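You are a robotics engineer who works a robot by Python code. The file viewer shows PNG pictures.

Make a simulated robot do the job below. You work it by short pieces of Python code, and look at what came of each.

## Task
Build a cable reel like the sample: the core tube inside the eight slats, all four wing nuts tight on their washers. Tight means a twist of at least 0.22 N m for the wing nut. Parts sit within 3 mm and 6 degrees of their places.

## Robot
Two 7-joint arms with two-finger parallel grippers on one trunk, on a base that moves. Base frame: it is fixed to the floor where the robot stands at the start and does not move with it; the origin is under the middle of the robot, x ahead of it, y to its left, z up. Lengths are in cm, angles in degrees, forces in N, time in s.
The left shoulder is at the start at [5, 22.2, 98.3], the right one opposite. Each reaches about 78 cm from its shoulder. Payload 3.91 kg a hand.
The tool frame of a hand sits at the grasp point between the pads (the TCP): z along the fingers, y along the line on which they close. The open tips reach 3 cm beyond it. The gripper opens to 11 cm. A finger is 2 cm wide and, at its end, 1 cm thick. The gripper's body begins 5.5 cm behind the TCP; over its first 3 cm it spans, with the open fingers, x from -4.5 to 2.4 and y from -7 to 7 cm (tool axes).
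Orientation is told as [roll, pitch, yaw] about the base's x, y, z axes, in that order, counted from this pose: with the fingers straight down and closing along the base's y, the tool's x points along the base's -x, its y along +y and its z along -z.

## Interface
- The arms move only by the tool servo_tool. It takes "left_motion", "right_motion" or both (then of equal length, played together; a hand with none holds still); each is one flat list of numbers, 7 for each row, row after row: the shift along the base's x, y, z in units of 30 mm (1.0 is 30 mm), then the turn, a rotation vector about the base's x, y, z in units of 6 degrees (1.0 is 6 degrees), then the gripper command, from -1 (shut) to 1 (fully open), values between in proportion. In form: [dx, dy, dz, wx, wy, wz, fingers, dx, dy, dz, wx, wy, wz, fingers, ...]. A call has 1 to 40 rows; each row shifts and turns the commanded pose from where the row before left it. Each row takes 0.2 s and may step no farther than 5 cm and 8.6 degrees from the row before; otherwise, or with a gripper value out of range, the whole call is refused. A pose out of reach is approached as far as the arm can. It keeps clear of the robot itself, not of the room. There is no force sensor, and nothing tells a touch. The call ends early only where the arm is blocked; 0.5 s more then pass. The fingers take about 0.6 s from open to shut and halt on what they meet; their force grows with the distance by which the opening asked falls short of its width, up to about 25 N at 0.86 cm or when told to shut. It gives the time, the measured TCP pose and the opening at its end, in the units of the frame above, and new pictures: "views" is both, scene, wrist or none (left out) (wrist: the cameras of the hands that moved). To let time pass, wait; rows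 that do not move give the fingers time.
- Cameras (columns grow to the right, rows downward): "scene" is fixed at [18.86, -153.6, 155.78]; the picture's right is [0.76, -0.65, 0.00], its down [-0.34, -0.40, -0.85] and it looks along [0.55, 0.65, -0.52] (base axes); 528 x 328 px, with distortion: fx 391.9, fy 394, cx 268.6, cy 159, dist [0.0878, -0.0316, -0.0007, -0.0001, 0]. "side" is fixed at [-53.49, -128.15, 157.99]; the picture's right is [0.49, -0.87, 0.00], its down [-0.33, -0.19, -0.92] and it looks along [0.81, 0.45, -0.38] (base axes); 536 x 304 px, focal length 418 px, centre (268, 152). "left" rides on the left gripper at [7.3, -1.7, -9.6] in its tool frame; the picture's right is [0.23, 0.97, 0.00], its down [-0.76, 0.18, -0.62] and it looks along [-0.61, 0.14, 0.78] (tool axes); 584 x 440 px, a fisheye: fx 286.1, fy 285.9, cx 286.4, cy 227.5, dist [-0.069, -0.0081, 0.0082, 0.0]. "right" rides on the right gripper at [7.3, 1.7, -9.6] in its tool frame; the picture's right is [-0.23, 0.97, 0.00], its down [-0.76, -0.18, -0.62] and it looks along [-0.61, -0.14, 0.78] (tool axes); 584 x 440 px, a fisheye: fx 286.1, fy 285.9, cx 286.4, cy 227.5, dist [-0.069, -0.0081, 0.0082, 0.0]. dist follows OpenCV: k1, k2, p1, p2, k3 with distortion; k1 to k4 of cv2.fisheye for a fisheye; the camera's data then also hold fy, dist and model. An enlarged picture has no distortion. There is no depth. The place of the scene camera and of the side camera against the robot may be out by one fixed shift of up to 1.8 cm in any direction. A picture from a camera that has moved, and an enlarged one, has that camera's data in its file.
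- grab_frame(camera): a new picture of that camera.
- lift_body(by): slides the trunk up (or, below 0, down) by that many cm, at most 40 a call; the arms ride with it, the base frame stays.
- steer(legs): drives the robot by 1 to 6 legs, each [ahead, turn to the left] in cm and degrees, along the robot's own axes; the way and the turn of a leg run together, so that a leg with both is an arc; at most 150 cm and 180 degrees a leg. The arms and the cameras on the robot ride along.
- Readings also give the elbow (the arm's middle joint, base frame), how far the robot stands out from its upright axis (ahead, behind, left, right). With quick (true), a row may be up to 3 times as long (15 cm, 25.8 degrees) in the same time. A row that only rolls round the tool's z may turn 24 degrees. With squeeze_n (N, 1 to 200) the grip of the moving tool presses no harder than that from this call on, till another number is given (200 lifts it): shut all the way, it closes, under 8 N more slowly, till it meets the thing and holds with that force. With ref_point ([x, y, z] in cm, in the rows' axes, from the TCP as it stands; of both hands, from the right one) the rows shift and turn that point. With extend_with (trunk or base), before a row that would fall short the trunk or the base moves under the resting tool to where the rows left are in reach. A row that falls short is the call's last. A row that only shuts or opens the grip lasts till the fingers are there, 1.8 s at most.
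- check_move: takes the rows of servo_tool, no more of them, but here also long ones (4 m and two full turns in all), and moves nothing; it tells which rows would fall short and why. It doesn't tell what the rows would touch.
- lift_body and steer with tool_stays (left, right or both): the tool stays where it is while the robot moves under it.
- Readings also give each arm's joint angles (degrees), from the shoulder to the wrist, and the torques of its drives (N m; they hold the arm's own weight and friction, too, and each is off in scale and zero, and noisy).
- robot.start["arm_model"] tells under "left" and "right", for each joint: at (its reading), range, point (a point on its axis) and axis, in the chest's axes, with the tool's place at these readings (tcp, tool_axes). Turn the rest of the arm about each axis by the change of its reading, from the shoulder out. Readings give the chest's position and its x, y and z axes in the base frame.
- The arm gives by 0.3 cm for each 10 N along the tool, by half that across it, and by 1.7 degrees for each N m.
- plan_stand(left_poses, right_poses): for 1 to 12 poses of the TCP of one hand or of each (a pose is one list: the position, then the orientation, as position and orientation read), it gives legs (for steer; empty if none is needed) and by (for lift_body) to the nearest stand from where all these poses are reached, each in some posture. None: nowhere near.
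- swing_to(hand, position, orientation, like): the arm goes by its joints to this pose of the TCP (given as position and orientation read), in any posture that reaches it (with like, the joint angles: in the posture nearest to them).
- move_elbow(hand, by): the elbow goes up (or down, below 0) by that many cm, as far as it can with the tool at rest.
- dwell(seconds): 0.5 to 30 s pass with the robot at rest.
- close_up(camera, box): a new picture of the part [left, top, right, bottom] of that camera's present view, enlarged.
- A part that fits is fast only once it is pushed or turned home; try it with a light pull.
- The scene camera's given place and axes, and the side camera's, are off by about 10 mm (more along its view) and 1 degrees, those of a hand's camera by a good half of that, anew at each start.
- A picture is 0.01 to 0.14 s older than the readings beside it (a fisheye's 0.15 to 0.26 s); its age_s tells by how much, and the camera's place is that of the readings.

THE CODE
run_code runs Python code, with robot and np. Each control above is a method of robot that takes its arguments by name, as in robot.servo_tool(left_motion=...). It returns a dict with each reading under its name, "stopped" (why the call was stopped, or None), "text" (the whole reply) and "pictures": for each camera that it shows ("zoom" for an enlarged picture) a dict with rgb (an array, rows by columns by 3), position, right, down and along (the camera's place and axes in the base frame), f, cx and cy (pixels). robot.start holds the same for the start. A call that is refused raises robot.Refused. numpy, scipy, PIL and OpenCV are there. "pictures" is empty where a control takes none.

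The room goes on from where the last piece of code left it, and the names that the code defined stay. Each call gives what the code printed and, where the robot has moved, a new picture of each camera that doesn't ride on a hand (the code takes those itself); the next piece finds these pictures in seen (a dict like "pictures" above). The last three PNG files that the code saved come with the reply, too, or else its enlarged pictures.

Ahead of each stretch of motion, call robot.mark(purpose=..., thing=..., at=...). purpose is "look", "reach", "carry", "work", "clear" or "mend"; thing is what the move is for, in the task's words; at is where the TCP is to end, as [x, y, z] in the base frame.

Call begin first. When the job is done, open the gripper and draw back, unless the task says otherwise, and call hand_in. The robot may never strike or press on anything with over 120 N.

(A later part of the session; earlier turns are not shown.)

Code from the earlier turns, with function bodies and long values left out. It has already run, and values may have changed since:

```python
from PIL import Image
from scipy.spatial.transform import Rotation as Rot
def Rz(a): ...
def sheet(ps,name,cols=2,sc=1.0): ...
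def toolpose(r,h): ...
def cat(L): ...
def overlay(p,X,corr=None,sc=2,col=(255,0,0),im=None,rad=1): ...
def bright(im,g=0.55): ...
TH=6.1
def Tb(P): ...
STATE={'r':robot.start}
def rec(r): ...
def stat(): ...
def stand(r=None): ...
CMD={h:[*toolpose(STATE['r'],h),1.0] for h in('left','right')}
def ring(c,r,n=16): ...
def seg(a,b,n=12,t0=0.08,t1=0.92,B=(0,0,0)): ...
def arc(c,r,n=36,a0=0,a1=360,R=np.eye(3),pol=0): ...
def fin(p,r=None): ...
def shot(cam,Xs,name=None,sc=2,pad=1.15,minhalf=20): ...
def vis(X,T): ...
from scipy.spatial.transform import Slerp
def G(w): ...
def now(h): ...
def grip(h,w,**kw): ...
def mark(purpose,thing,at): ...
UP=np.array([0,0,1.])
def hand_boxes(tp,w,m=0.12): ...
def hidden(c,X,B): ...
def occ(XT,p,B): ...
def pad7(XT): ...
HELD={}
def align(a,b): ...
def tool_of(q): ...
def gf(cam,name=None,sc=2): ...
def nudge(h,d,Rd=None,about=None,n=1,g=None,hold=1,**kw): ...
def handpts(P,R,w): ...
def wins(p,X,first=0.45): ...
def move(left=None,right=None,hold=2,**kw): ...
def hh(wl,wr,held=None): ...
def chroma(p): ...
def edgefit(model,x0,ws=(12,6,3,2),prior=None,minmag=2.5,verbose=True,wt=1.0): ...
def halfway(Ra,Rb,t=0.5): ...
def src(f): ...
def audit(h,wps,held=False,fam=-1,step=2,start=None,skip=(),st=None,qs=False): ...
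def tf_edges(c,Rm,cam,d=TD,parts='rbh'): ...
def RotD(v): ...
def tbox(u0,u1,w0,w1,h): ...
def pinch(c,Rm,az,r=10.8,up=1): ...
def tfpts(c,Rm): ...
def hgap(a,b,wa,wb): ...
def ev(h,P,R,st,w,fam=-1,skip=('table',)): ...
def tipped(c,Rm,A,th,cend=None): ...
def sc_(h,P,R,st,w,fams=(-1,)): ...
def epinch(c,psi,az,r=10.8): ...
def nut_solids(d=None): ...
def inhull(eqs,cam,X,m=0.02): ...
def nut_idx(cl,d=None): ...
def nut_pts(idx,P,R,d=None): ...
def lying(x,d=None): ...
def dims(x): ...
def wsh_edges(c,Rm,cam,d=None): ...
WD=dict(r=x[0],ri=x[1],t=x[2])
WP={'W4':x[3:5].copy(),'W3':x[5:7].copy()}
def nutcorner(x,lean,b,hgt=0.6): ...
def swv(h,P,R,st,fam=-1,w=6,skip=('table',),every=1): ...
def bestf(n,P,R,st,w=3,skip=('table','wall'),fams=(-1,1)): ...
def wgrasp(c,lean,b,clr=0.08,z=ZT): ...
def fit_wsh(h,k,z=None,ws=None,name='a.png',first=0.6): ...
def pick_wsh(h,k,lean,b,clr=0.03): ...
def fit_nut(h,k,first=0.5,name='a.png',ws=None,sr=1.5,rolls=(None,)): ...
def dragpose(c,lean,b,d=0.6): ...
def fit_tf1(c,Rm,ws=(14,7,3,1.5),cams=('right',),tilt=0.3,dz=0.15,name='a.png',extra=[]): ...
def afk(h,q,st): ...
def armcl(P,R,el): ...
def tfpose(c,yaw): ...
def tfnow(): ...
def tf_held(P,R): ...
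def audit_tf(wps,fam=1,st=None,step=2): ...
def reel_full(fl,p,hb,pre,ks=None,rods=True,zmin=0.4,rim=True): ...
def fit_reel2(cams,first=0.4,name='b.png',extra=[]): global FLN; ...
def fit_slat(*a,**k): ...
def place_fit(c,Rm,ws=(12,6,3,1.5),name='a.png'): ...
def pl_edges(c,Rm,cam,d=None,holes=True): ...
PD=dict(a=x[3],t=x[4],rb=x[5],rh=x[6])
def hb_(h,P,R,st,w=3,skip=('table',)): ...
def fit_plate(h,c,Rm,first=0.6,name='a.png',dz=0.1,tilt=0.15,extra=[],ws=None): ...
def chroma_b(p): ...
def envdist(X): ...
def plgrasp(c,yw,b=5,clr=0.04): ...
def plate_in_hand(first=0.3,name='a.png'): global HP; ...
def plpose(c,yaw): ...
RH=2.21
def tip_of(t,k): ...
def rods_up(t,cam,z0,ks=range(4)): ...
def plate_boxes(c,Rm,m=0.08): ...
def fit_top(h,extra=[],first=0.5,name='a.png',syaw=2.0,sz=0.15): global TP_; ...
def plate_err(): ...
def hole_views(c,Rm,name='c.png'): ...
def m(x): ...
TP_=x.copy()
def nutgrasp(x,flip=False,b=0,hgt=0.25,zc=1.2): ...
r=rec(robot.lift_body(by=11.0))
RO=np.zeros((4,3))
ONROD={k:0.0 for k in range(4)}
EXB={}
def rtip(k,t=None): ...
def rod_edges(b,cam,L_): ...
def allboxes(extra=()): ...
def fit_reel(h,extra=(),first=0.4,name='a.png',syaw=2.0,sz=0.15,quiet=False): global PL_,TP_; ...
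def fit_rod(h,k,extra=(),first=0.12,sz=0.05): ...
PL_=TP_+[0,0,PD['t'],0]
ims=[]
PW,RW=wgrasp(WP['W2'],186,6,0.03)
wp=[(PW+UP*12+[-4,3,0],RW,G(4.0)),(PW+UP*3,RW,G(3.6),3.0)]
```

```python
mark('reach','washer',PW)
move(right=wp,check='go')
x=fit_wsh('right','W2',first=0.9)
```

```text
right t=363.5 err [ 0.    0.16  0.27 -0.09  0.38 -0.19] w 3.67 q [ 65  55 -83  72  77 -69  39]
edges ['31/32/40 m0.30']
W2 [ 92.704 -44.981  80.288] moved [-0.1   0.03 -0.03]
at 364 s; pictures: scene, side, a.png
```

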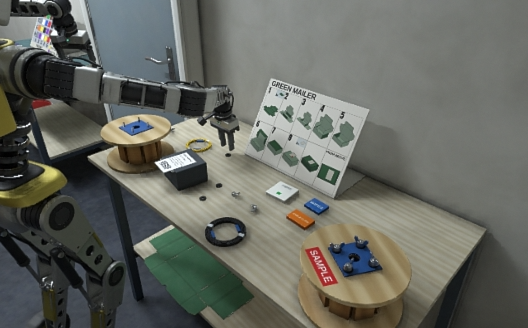

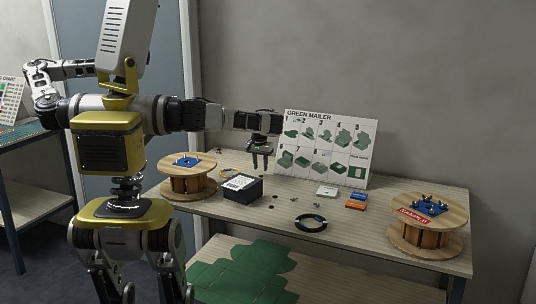

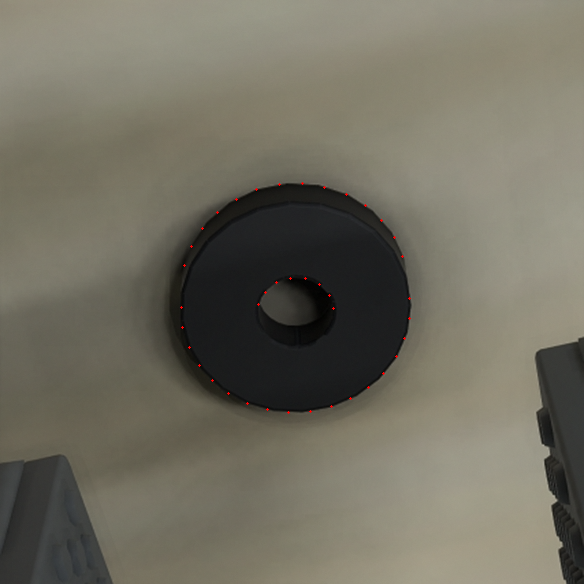

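```python
def wpose(h,top,chi=None):
    """tool pose that puts the held washer's top centre at 'top', level"""
    l,Rl=HELD[h]; R=CMD[h][1]; R=align(R@Rl[:,2],UP)@R
    if chi is not None: R=Rz(chi-np.degrees(np.arctan2(R[1,0],R[0,0])))@R
    return top-R@l,R
def wbox(c,Rm): return [(c-Rm[:,2]*WD['t']/2,Rm@Rz(a),np.array([1.2,0.5,0.3])) for a in(0,45,90,135)]
def wsh_in_hand(h,first=0.2,tilt=1.5):
    P,R=tool_of(fin(gf(h))); l,Rl=HELD[h]; c=P+R@l; Rm=R@Rl; p=shot(h,ring(c,1.7),minhalf=40); hb=hand_boxes(p['tool'],STATE['r'][h+'_width'],0.05)
    V=occ(wsh_edges(c,Rm,p['position']),p,hb)[1][:,6]
    def m(x):
        X,T=wsh_edges(x[:3],RotD([x[3],x[4],0])@Rm,p['position']); T[:,6]=V; return [(p,X,T,None)]
    x,sd,_=edgefit(m,np.r_[c,0,0],wins(p,c,first),prior=lambda x:np.r_[(x[2]-c[2])/0.05,x[3:]/tilt],minmag=3); R2=RotD([x[3],x[4],0])@Rm
    print('washer moved in hand',(R.T@(x[:3]-c)).round(2),x[3:].round(1)); HELD[h]=(R.T@(x[:3]-P),R.T@R2)
    return x[:3],R2,overlay(p,np.r_[vis(*m(x)[0][1:3])],None,1)
def wsh_err(h,k):
    c,Rm,im=wsh_in_hand(h); fit_reel(h,wbox(c,Rm),name='a.png'); d=rtip(k)-(c-Rm[:,2]*WD['t']); print('tip-hole',d.round(3),'tilt',np.degrees(Rm[:2,2]).round(1))
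    p=shot(h,ring(c,1.7),minhalf=40); sheet([im,overlay(dict(p,rgb=bright(p['rgb'],.6)),arc(rtip(k),0.2,16)[0],None,1)],'b.png'); return d
pick_wsh('right','W2',186,6); print(HELD['right'][0],STATE['r']['right_width'])
def wcarry(h,k,chi,via=None):
    P0=CMD[h][0]; P1,R1=wpose(h,rtip(k)+UP*(WD['t']+0.6),chi); hgt=P1[2]+2.5
    return [(P0+UP*4,None,None,3),(np.r_[P0[:2]+(P1-P0)[:2]*0.12,hgt-3],None,None),(np.r_[P0[:2]+(P1-P0)[:2]*0.45,hgt+0.5],halfway(CMD[h][1],R1),None),(P1+UP*2.5,R1,None),(P1,R1,None,1.5)],P1
wp,P1=wcarry('right',3,186); audit('right',wp,qs=True)
```

```text
right t=364.8 err [ 0.06  0.01  0.04  0.28 -0.04  0.36] w 3.67 q [ 63  53 -85  68  77 -64  37]
edges ['27/30/40 m0.32']
W2 [ 92.719 -44.952  80.273] moved [ 0.02  0.03 -0.05]
in tool [0.07 0.01 2.8 ] tip heights [0.23 0.22]
 right t=365.9 err [ 0.1  -0.07  0.14  0.02 -0.24  0.13] w 2.1 q [ 63  53 -85  68  77 -64  38]
[0.113 0.    2.804] 2.1
right 32/1.0ta[ 92 -54  39] 48/6.2[ 83 -67  42] 34/10.2[ 79 -80  47] 23/10.1[ 76 -91  57] 20/6.6[ 77 -94  71] 19/4.5[ 77 -95  86] 21/2.2ro[ 76 -94  95] 23/0.9ro[ 76 -90  96] 23/0.9ro[ 76 -90  96]
at 366 s; pictures: scene, side, a.png
```

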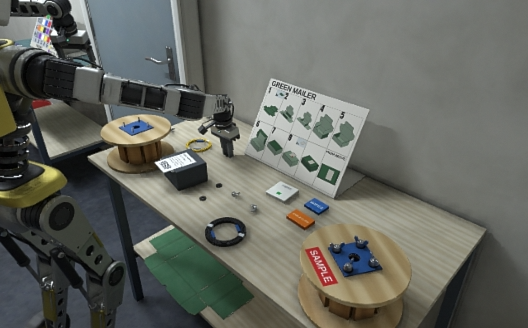

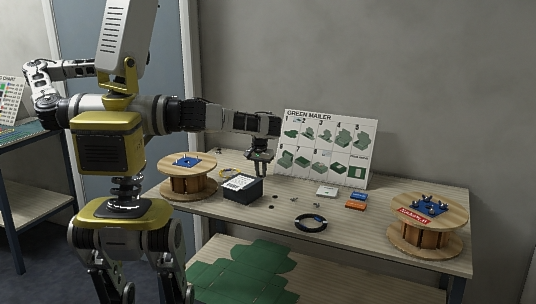

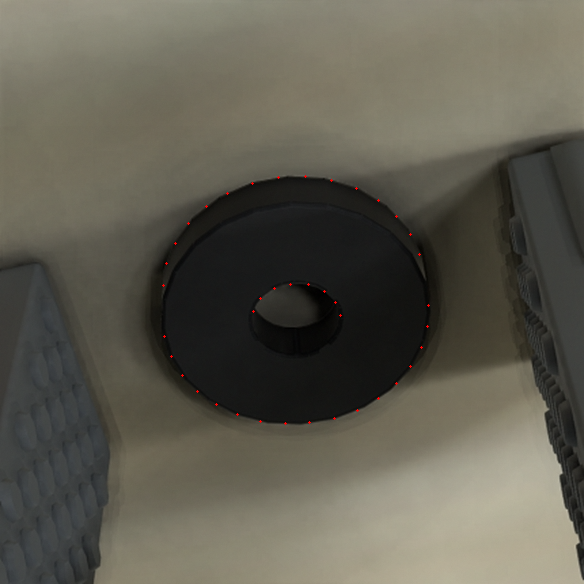

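```python
mark('carry','washer',P1-UP*2.44)
move(right=wp,check='go')
d=wsh_err('right',3)
```

```text
right t=369.4 err [ 0.05 -0.09  0.08 -0.06  0.02  0.15] w 2.13 q [ 78  44 -84 121  75 -92  96]
edges ['26/31/31 m0.36']
washer moved in hand [-0.07 -0.    0.02] [ 0.3 -0.2]
edges ['109/109/109 m0.12']
reel [ 67.13 -25.23  92.26   6.42] moved [-0.03  0.08 -0.13  0.05]
tip-hole [-0.146  0.17  -0.798] tilt [-0.2 -0.3]
at 369 s; pictures: scene, side, a.png, b.png
```

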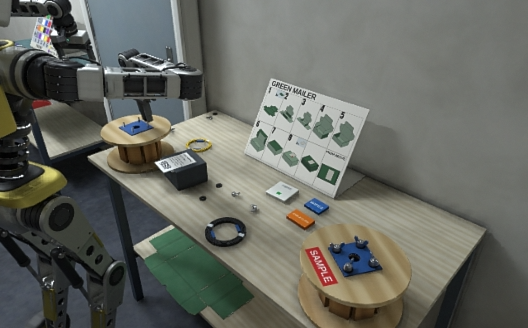

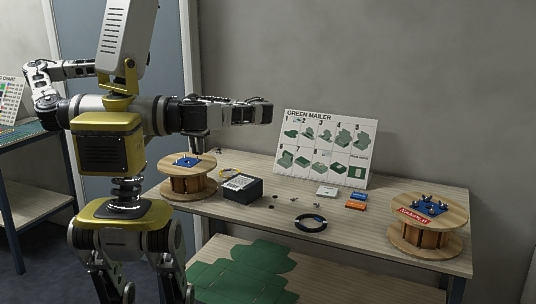

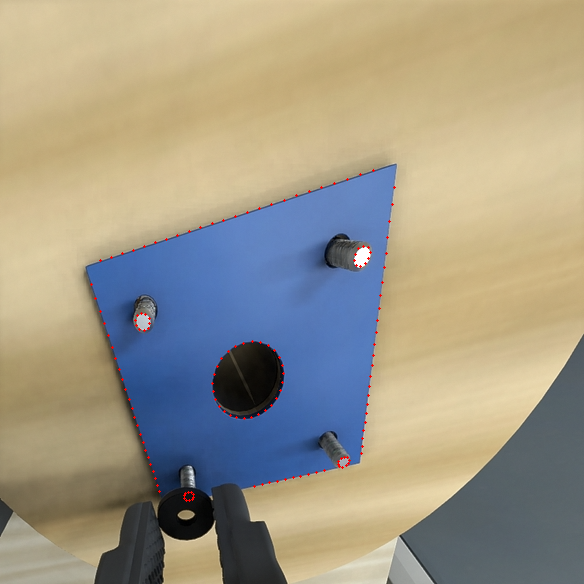

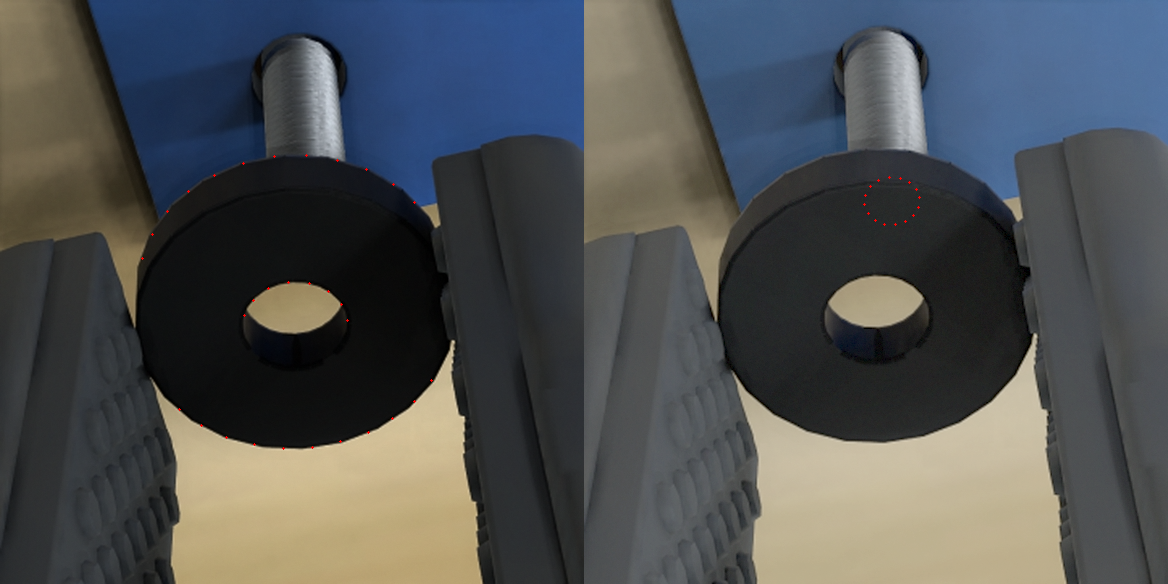

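```python
nudge('right',d+UP*0.08,n=1,hold=2); d=wsh_err('right',3)
```

```text
right t=370.1 err [ 0.03 -0.15 -0.04  0.   -0.    0.19] w 2.13 q [ 77  44 -85 120  73 -92  96]
edges ['24/31/31 m0.48']
washer moved in hand [ 0.01 -0.   -0.02] [0.4 0.2]
edges ['103/104/104 m0.12']
reel [ 67.13 -25.27  92.29   6.44] moved [-0.   -0.03  0.03  0.03]
tip-hole [0.039 0.026 0.059] tilt [-0.  -0.7]
at 370 s; pictures: scene, side, a.png, b.png
```

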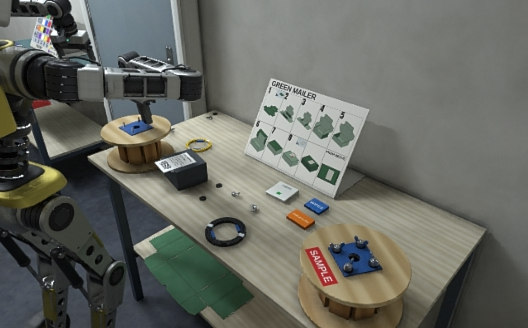

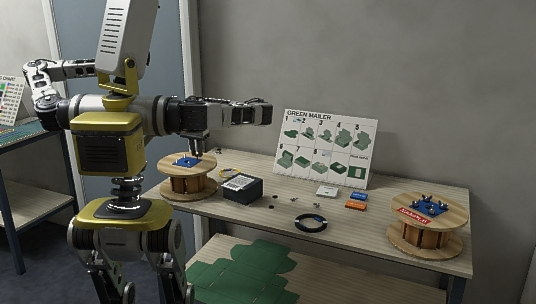

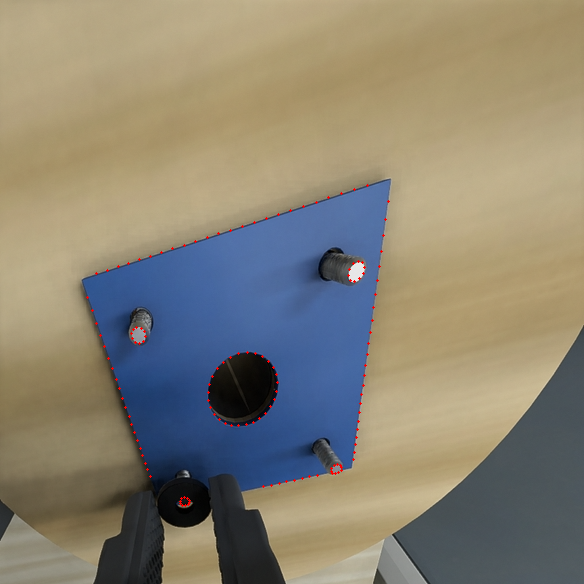

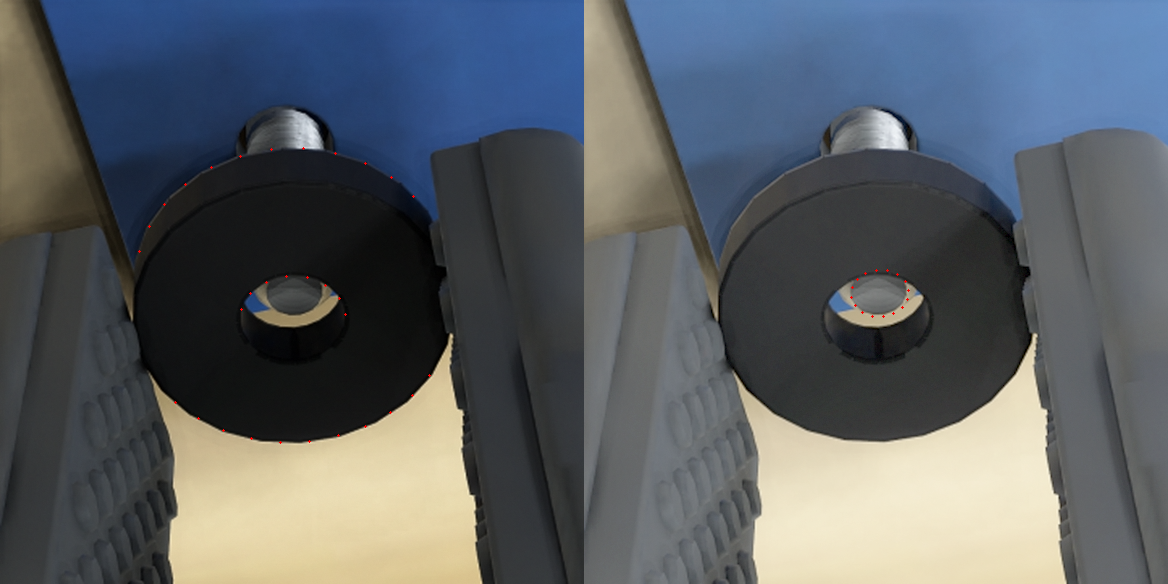

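```python
def wsh_down(h,k,d):
    dn=np.array([d[0]*0.7,d[1]*0.7,-(RH-PD['t']-d[2]-0.07)]); nudge(h,dn,n=3,hold=1)
    c,Rm,im=wsh_in_hand(h); gap=c[2]-WD['t']-PL_[2]; print('gap to plate %.2f'%gap,'off axis',(c-rtip(k))[:2].round(2))
    assert gap<0.3 and np.linalg.norm((c-rtip(k))[:2])<0.25
    mark('clear','washer',CMD[h][0]+UP*4); grip(h,3.3,quiet=True); ONROD[k]=WD['t']; EXB['w%d'%k]=wbox(rtip(k)-UP*(RH-PD['t']-WD['t']),np.eye(3))
    sheet([im,shot(h,ring(c,1.7),minhalf=40)],'b.png')
wsh_down('right',3,d)
st=stand()
for lean in(230,250,270): print(lean,hb_('right',*wgrasp(WP['W3'],lean,6),st,3.6),hb_('right',*wgrasp(WP['W4'],lean,6),st,3.6))
```

```text
right t=371.2 err [-0.03 -0.12 -0.06 -0.03  0.02  0.12] w 2.13 q [ 75  44 -86 120  71 -90  96]
edges ['21/27/31 m0.36']
washer moved in hand [ 0.03  0.01 -0.04] [0.  0.4]
gap to plate 0.10 off axis [-0.11  0.01]
230 39 (1.4, 'box') [-26  71   5 101  69 -66 -15] 29 (4.0, 'box') [ 42 100 -91 114  74 -37  -3]
250 42 (2.5, 'box') [-23  65   7  99  68 -73 -39] 31 (5.7, 'box') [ 40 100 -89 113  80 -37 -28]
270 40 (3.8, 'box') [-20  66   5  97  70 -74 -60] 32 (6.5, 'box') [  57   99 -103  111   83  -42  -52]
at 372 s; pictures: scene, side, b.png
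```

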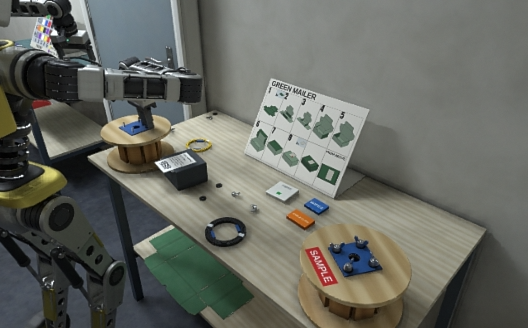

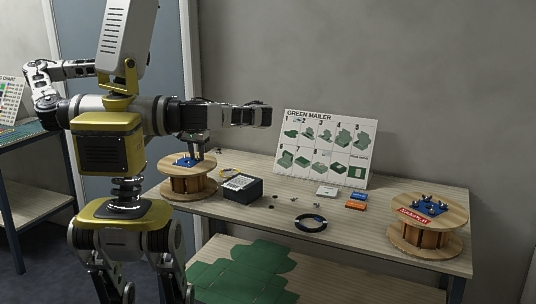

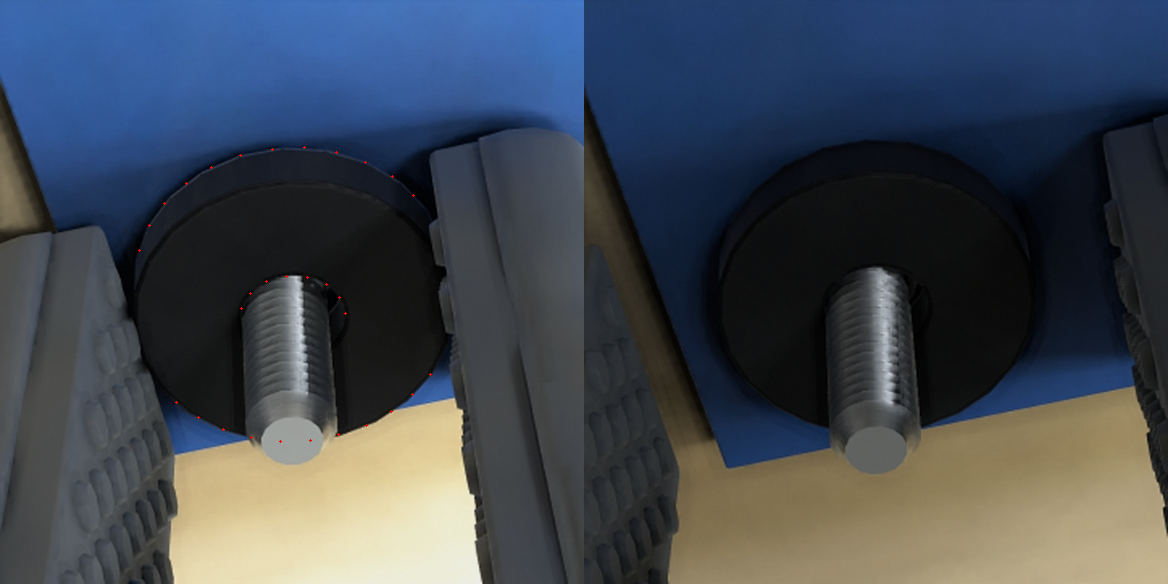

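```python
def wreach(h,key,lean,b=6):
    PW,RW=wgrasp(WP[key],lean,b,0.03); P0,R0,_=CMD[h]
    return [(P0+UP*4.5,None,G(3.6),2.5),(np.r_[P0[:2]+(PW-P0)[:2]*0.6,P0[2]+4],align(UP,UP)@Slerp([0,1],Rot.from_matrix([R0,RW]))(0.7).as_matrix(),None),(PW+UP*10,RW,None),(PW+UP*3,RW,None,3.0)],PW
wp,PW=wreach('right','W3',255); audit('right',wp,qs=True); ok=move(right=wp,check=True)
```

```text
right 24/-0.8ro[ 73 -89  96] 21/2.2ro[ 76 -93  92] 17/3.8ro[ 77 -93  72] 15/5.0[ 78 -91  46] 17/8.3[ 80 -89  18] 23/6.3[ 82 -82  -8] 15/4.8[ 82 -77 -31] 12/5.7[ 83 -66 -39] 27/3.1ta[ 81 -62 -40] 27/3.1ta[ 81 -62 -40]
19 rows: every row is in reach
at 372 s; pictures: scene, side
```

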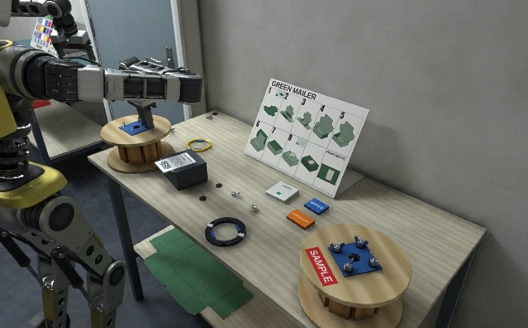

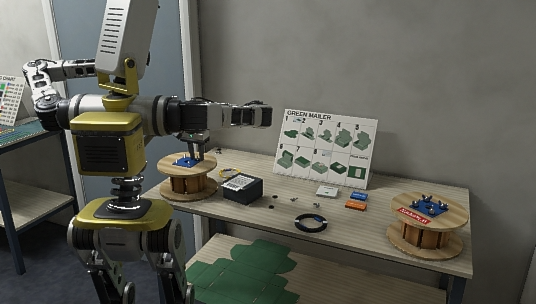

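```python
mark('reach','washer',PW)
move(right=wp,check='go')
x=fit_wsh('right','W3',first=0.9)
x=fit_nut('right','N4',first=0.6,name='b.png',sr=8,rolls=(-28,-14,0))
x=fit_wsh('right','W4',first=0.9,name='c.png')
```

```text
right t=375.7 err [0.18 0.02 0.17 0.19 0.02 0.02] w 3.51 q [ 61  92 -93 102  88 -54 -39]
edges ['33/35/39 m0.31']
W3 [ 78.555 -59.67   80.341] moved [ 0.02 -0.    0.02]
N4 [ 78.61 -67.69   7.97  -0.07 -19.64  -0.8 ] moved [-0.08  0.23 -0.14] good [np.float64(0.73), np.float64(0.73), np.float64(0.73)]
edges ['34/36/39 m0.19']
W4 [ 70.558 -62.449  80.342] moved [-0.02 -0.06  0.02]
at 376 s; pictures: scene, side, a.png, b.png, c.png
```

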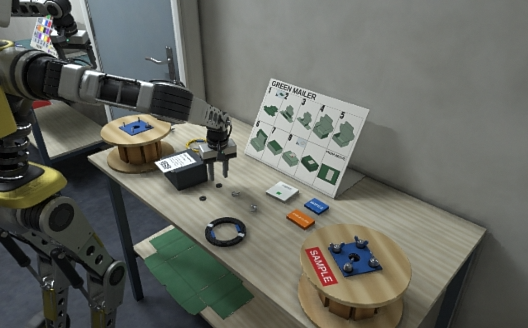

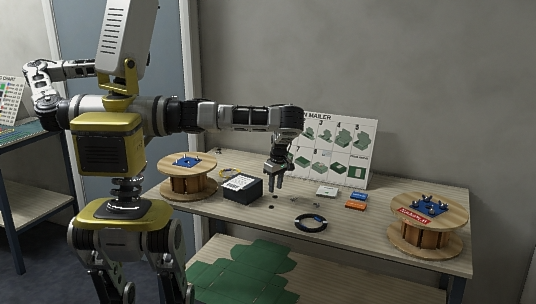

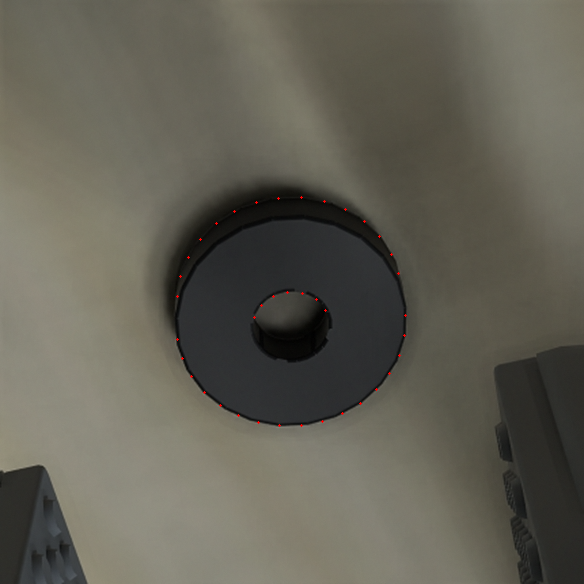

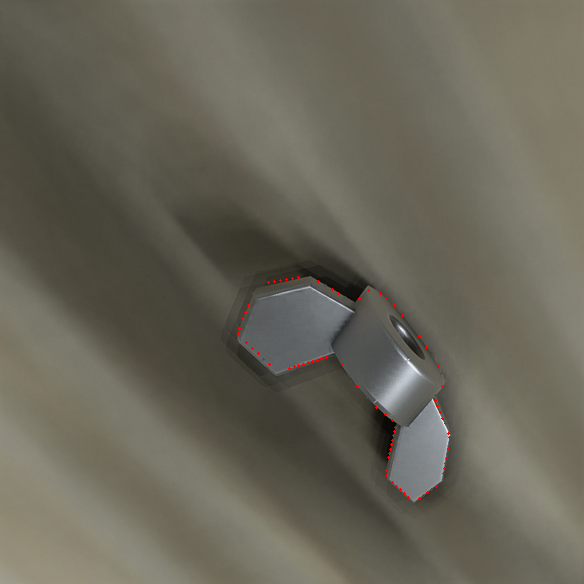

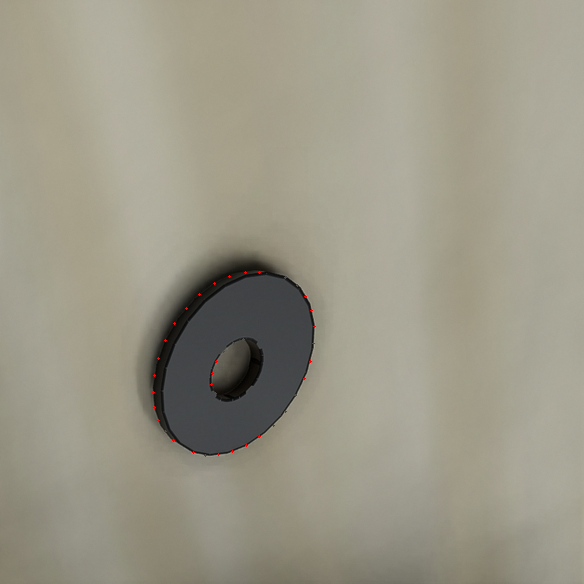

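```python
pick_wsh('right','W3',255,6,clr=0.0); print(HELD['right'][0],STATE['r']['right_width'])
def wcarry(h,k,chi):
    P0,R0,_=CMD[h]; P1,R1=wpose(h,rtip(k)+UP*(WD['t']+0.5),chi); hgt=P1[2]+2.0
    return [(P0+UP*9,None,None,3.5),(np.r_[P0[:2]+(P1-P0)[:2]*0.12,hgt-2.5],None,None),(np.r_[P0[:2]+(P1-P0)[:2]*0.45,hgt+0.5],halfway(R0,R1),None),(P1+UP*2.0,R1,None),(P1,R1,None,1.5)],P1
wp,P1=wcarry('right',2,205); audit('right',wp,qs=True); ok=move(right=wp,check=True)
```

```text
right t=377.0 err [ 0.04 -0.21  0.11  0.11 -0.07 -0.01] w 3.51 q [ 58  88 -95  99  87 -48 -39]
edges ['27/33/39 m0.53']
W3 [ 78.579 -59.69   80.296] moved [ 0.02 -0.02 -0.03]
in tool [-0.15  0.07  2.84] tip heights [0.26 0.26]
 right t=378.1 err [ 0.03 -0.24  0.28  0.02 -0.07 -0.11] w 2.11 q [ 58  88 -95  98  87 -49 -39]
[-0.175  0.     2.879] 2.11
right 41/1.1ta[ 82 -56 -39] 19/5.7[ 81 -70 -39] 13/6.0[ 83 -80 -31] 18/7.9[ 84 -84  -6] 10/8.3[ 82 -87  25] 7/5.2[ 79 -90  55] 9/2.7ro[ 77 -93  80] 11/1.2ro[ 75 -91  89] 11/0.7ro[ 74 -91  89]
18 rows: every row is in reach
at 378 s; pictures: scene, side, a.png
```

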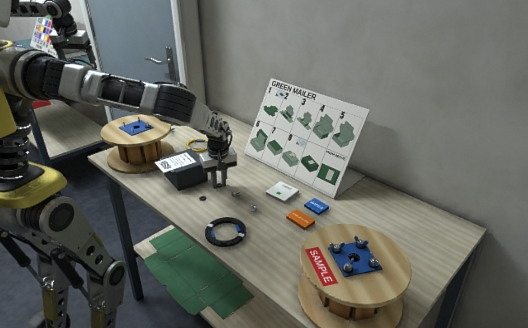

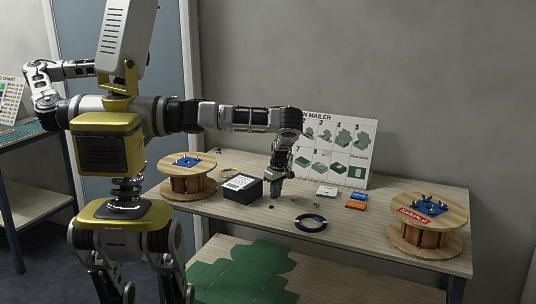

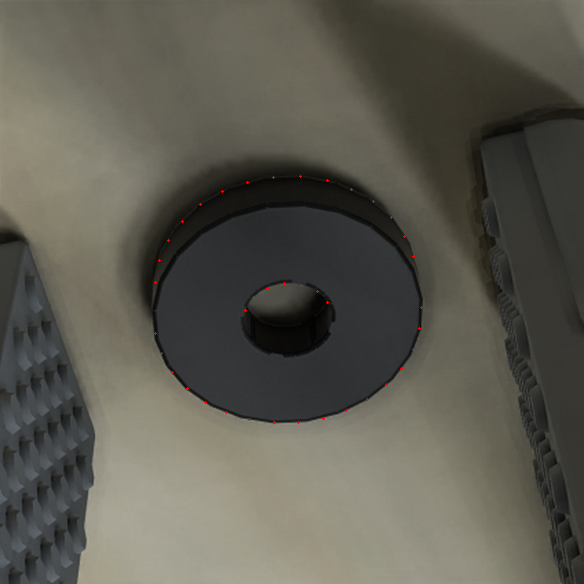

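```python
mark('carry','washer',P1-UP*2.34)
move(right=wp,check='go')
d=wsh_err('right',2); print(STATE['r']['right_width'])
```

```text
right t=381.8 err [ 0.04 -0.09 -0.18  0.16  0.13  0.24] w 2.11 q [ 76  44 -86 132  72 -92  88]
edges ['24/29/30 m0.39']
washer moved in hand [ 0.01 -0.   -0.02] [ 0.3 -0.4]
edges ['49/49/49 m0.07']
reel [ 67.1  -25.35  92.35   6.5 ] moved [-0.03 -0.08  0.06  0.06]
tip-hole [-0.054 -0.011 -0.285] tilt [-0.3 -0.4]
2.11
at 382 s; pictures: scene, side, a.png, b.png
```

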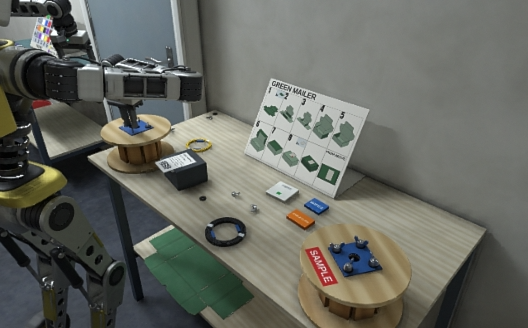

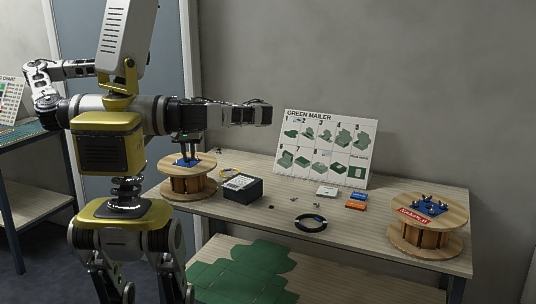

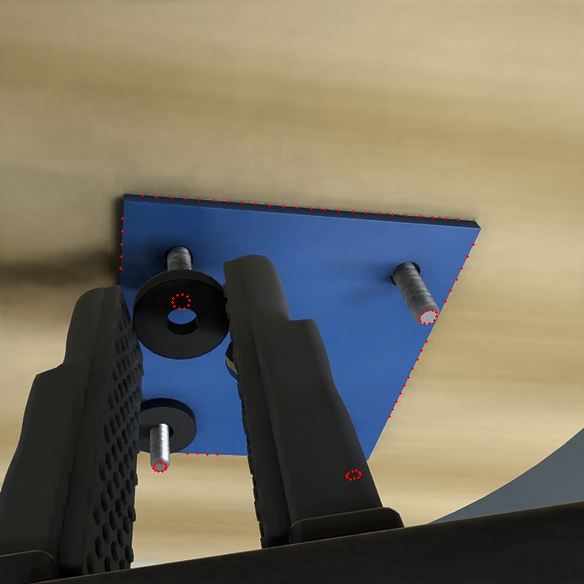

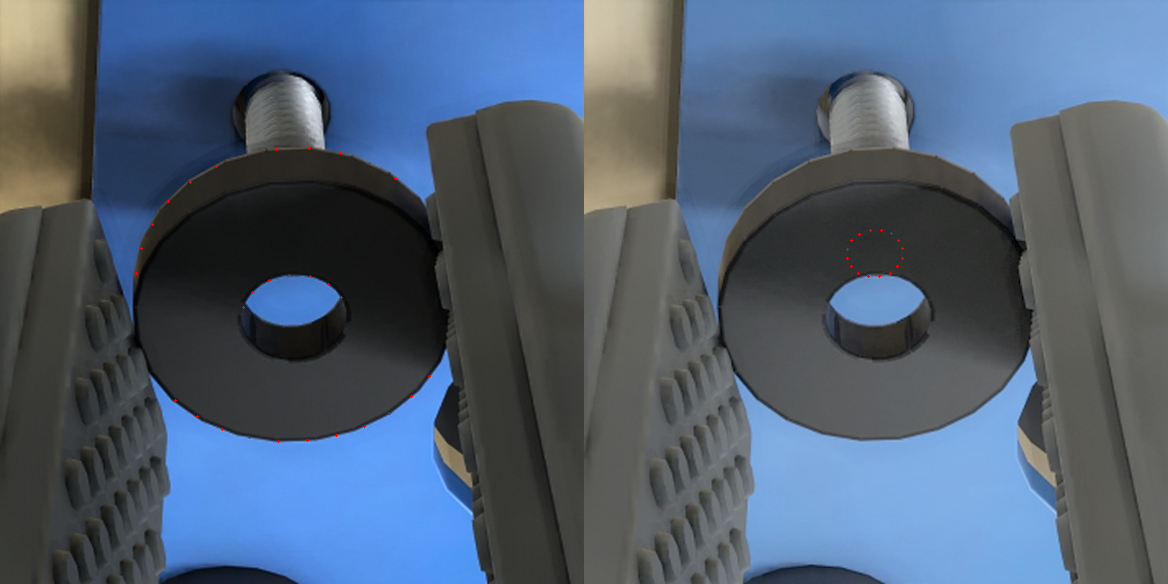

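```python
nudge('right',d-UP*0.15,n=1,hold=2); d=wsh_err('right',2)
assert np.hypot(d[0],d[1])<0.12 and d[2]>0
wsh_down('right',2,d)
wp,PW=wreach('right','W4',230); audit('right',wp,qs=True); ok=move(right=wp,check=True)
```

```text
right t=382.5 err [-0.04 -0.09 -0.16  0.17  0.15  0.27] w 2.11 q [ 75  44 -86 132  72 -92  88]
edges ['25/29/30 m0.33']
washer moved in hand [ 0.04 -0.   -0.06] [0.2 0.4]
edges ['48/48/48 m0.08']
reel [ 67.13 -25.34  92.24   6.51] moved [ 0.03  0.01 -0.11  0.01]
tip-hole [ 0.148  0.035 -0.027] tilt [ 0.1 -0.6]
Traceback (most recent call last):
  File "code216", line 2, in <module>
    assert np.hypot(d[0],d[1])<0.12 and d[2]>0
           ^^^^^^^^^^^^^^^^^^^^^^^^^^^^^^^^^^^
AssertionError
at 383 s; pictures: scene, side, a.png, b.png
```

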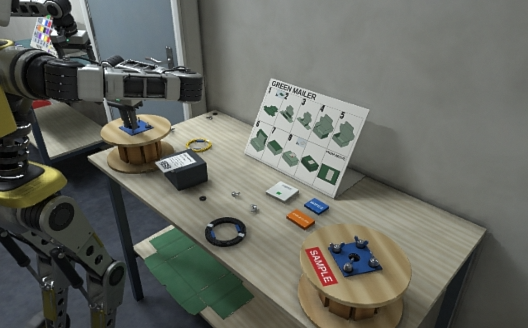

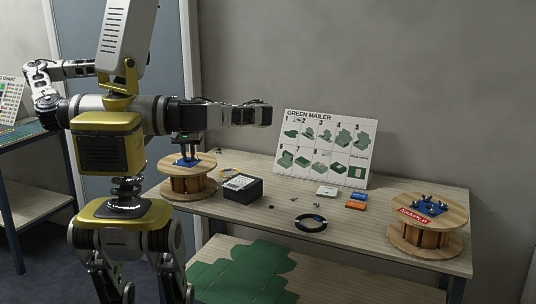

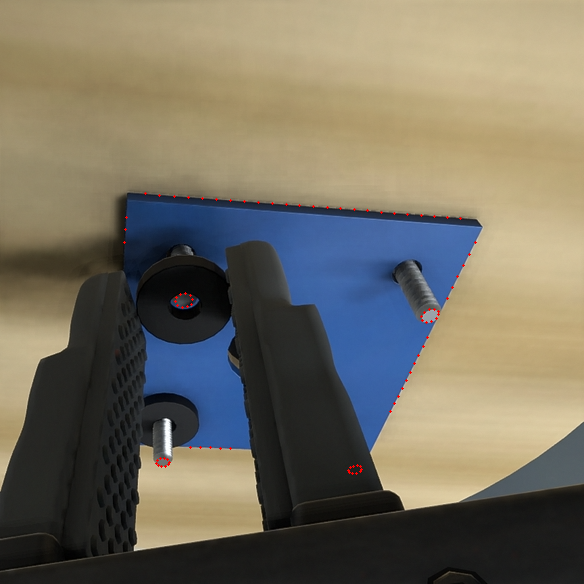

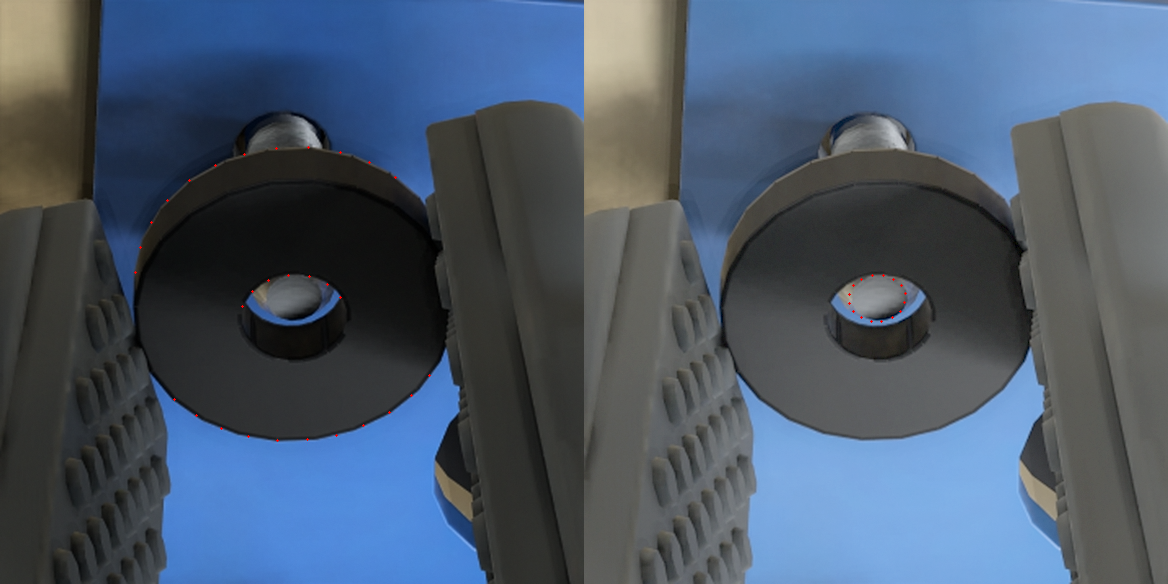

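```python
PL_[2]=92.31
d=np.array([0.11,0.03,0.06]); wsh_down('right',2,d)
wp,PW=wreach('right','W4',230); audit('right',wp,qs=True); ok=move(right=wp,check=True)
```

```text
right t=383.4 err [-0.06 -0.08 -0.19  0.23 -0.01  0.23] w 2.11 q [ 73  44 -88 132  68 -90  88]
edges ['26/29/31 m0.38']
washer moved in hand [ 0.04 -0.01 -0.06] [-0.1 -0.4]
gap to plate 0.12 off axis [-0.12 -0.03]
right 12/-0.7ro[ 72 -86  90] 9/2.3ro[ 76 -94  86] 3/5.1[ 77 -93  71] 0/6.5[ 78 -90  47] 3/7.7[ 78 -86  21] 11/6.0[ 72 -90  -3] 12/7.7[ 68 -86 -18] 24/4.1[ 74 -55 -11] 22/3.1ta[ 73 -54 -10]
18 rows: every row is in reach
at 384 s; pictures: scene, side, b.png
```

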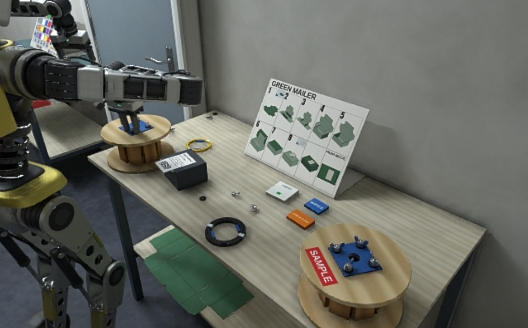

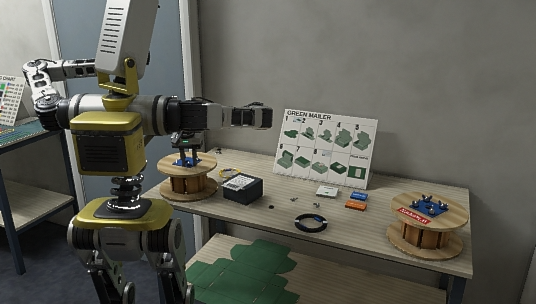

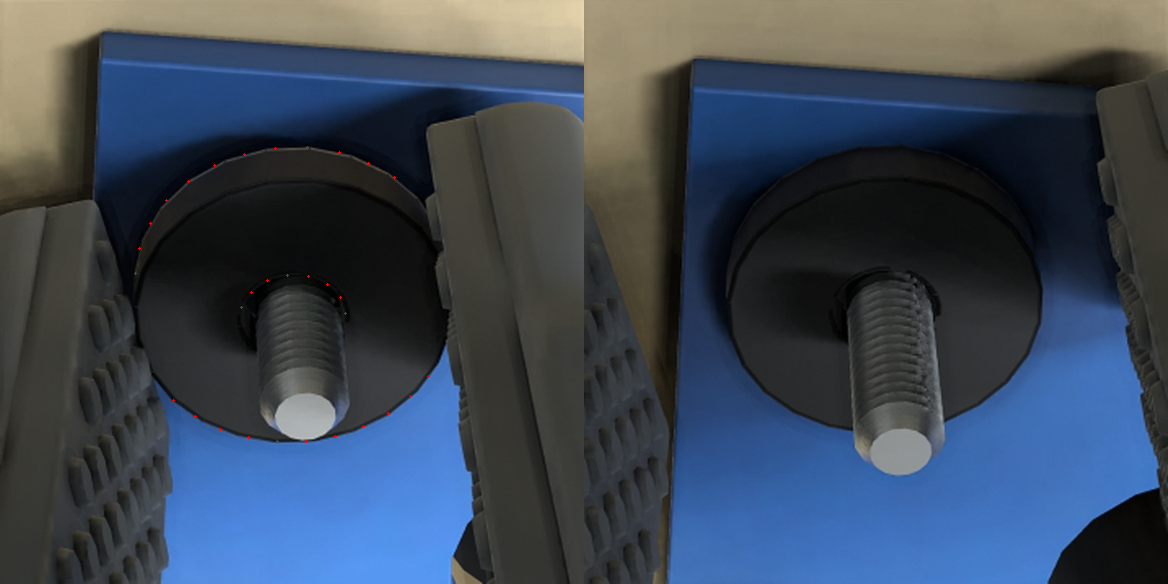

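```python
wp[1]=(wp[1][0]+Rz(TH)@[5,0,0],)+wp[1][1:]
audit('right',wp,qs=True)
mark('reach','washer',PW)
move(right=wp,check='go')
x=fit_wsh('right','W4',first=0.9)
```

```text
right 12/-0.6ro[ 72 -86  90] 10/2.3ro[ 76 -94  85] 6/4.9[ 77 -92  67] 8/6.3[ 79 -89  42] 11/7.8[ 79 -86  19] 14/5.8[ 78 -76   1] 12/7.6[ 68 -86 -18] 24/4.1[ 74 -55 -11] 22/3.1ta[ 73 -54 -10]
 right t=387.7 err [-0.16 -0.16 -0.19  0.1  -0.13  0.2 ] w 3.5 q [  62  105 -105  118   76  -44   -8]
edges ['30/35/40 m0.31']
W4 [ 70.57  -62.525  80.346] moved [ 0.01 -0.08  0.02]
at 388 s; pictures: scene, side, a.png
```

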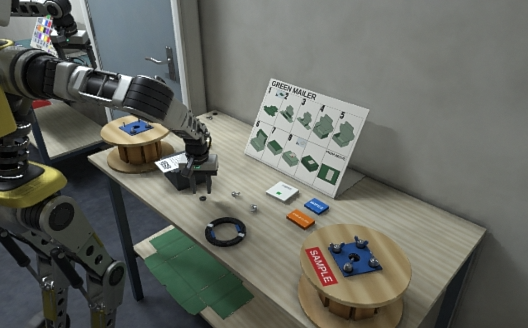

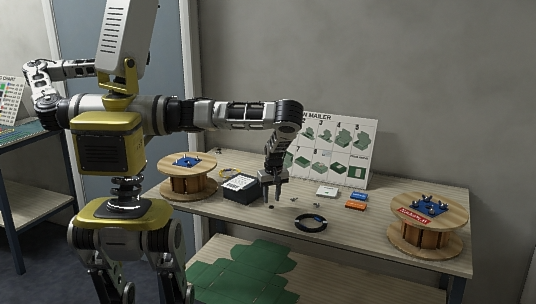

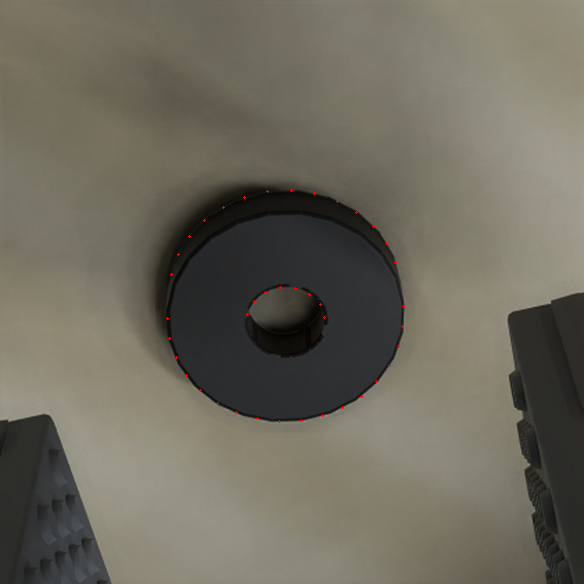

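```python
exec(open('/dev/null').read())
pick_wsh('right','W4',230,6,clr=0.0); print(HELD['right'][0],STATE['r']['right_width'])
wp,P1=wcarry('right',1,200); wp[2]=(wp[2][0]+Rz(TH)@[7,0,0],)+wp[2][1:]; wp[1]=(wp[1][0]+Rz(TH)@[3,0,0],)+wp[1][1:]
audit('right',wp,qs=True); hh(None,wp); ok=move(right=wp,check=True)
```

```text
right t=389.0 err [-0.07  0.03  0.09 -0.23  0.13  0.17] w 3.5 q [  60  101 -108  114   73  -40   -5]
edges ['29/36/40 m0.48']
W4 [ 70.61  -62.529  80.291] moved [ 0.04 -0.   -0.03]
in tool [-0.03 -0.1   2.81] tip heights [0.23 0.23]
 right t=390.1 err [-0.13  0.01  0.18 -0.37  0.25  0.11] w 2.1 q [  60  101 -108  114   73  -40   -5]
[-0.099  0.     2.806] 2.1
right 14/1.1ta[ 72 -51 -10] 22/6.6[ 79 -55 -11] 17/7.3[ 82 -70  -7] 15/7.6[ 81 -83  11] 14/9.0[ 79 -90  33] 13/5.3[ 78 -93  55] 13/3.0ro[ 78 -91  76] 18/2.5ro[ 78 -93  92] 21/1.2ro[ 76 -91  97] 21/0.7ro[ 76 -90  97]
hand-hand [50.9, 48.5, 44.1, 37.9, 30.9, 23.6, 16.5, 10.2, 7.8]
20 rows: every row is in reach
at 390 s; pictures: scene, side, a.png
```

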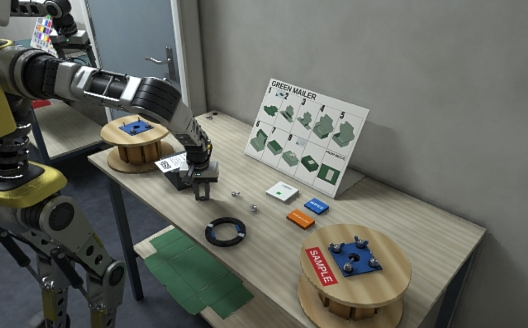

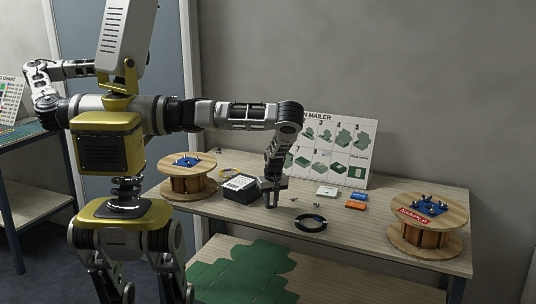

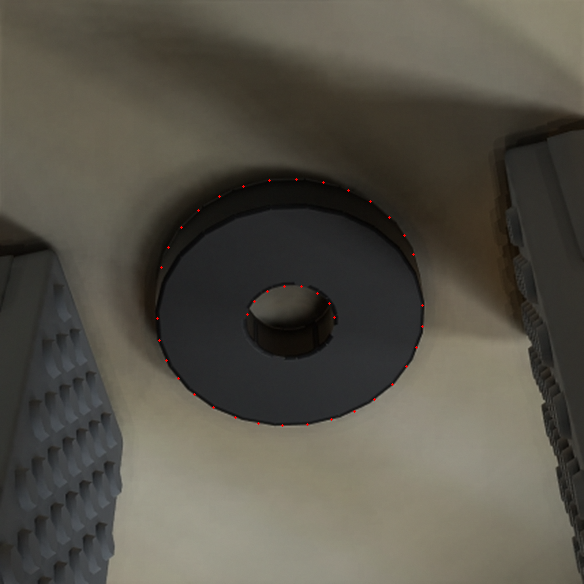

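```python
def wsh_in_hand(h,first=0.2,tilt=1.0):
    P,R=tool_of(fin(gf(h))); l,Rl=HELD[h]; c=P+R@l; Rm=R@Rl; p=shot(h,ring(c,1.7),minhalf=40); hb=hand_boxes(p['tool'],STATE['r'][h+'_width'],0.05)
    V=occ(wsh_edges(c,Rm,p['position']),p,hb)[1][:,6]
    def m(x):
        X,T=wsh_edges(x[:3],RotD([x[3],x[4],0])@Rm,p['position']); T[:,6]=V; return [(p,X,T,None)]
    x,sd,_=edgefit(m,np.r_[c,0,0],wins(p,c,first),prior=lambda x:np.r_[(x[2]-c[2])/0.01,x[3:]/tilt],minmag=3); R2=RotD([x[3],x[4],0])@Rm
    print('washer moved in hand',(R.T@(x[:3]-c)).round(2),x[3:].round(1)); HELD[h]=(R.T@(x[:3]-P),R.T@R2)
    return x[:3],R2,overlay(p,np.r_[vis(*m(x)[0][1:3])],None,1)
def wsh_err(h,k):
    c,Rm,im=wsh_in_hand(h); PL_[2]=92.31; fit_reel(h,wbox(c,Rm),name='a.png',sz=0.04); d=rtip(k)-(c-Rm[:,2]*WD['t']); print('tip-hole',d.round(3),'tilt',np.degrees(Rm[:2,2]).round(1))
    p=shot(h,ring(c,1.7),minhalf=40); sheet([im,overlay(dict(p,rgb=bright(p['rgb'],.6)),arc(rtip(k),0.2,16)[0],None,1)],'b.png'); return d
mark('carry','washer',P1-UP*2.34)
move(right=wp,check='go')
d=wsh_err('right',1); print(STATE['r']['right_width'])
```

```text
right t=394.2 err [ 0.07  0.02 -0.01 -0.05  0.26  0.06] w 2.1 q [ 77  31 -86 122  74 -94  96]
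edges ['26/31/31 m0.50']
washer moved in hand [ 0.06  0.   -0.01] [-0.1  0. ]
edges ['63/63/63 m0.09']
reel [ 67.13 -25.29  92.31   6.47] moved [ 0.    0.06 -0.   -0.04]
tip-hole [ 0.005  0.054 -0.49 ] tilt [0.3 0.1]
2.1
at 394 s; pictures: scene, side, a.png, b.png
```

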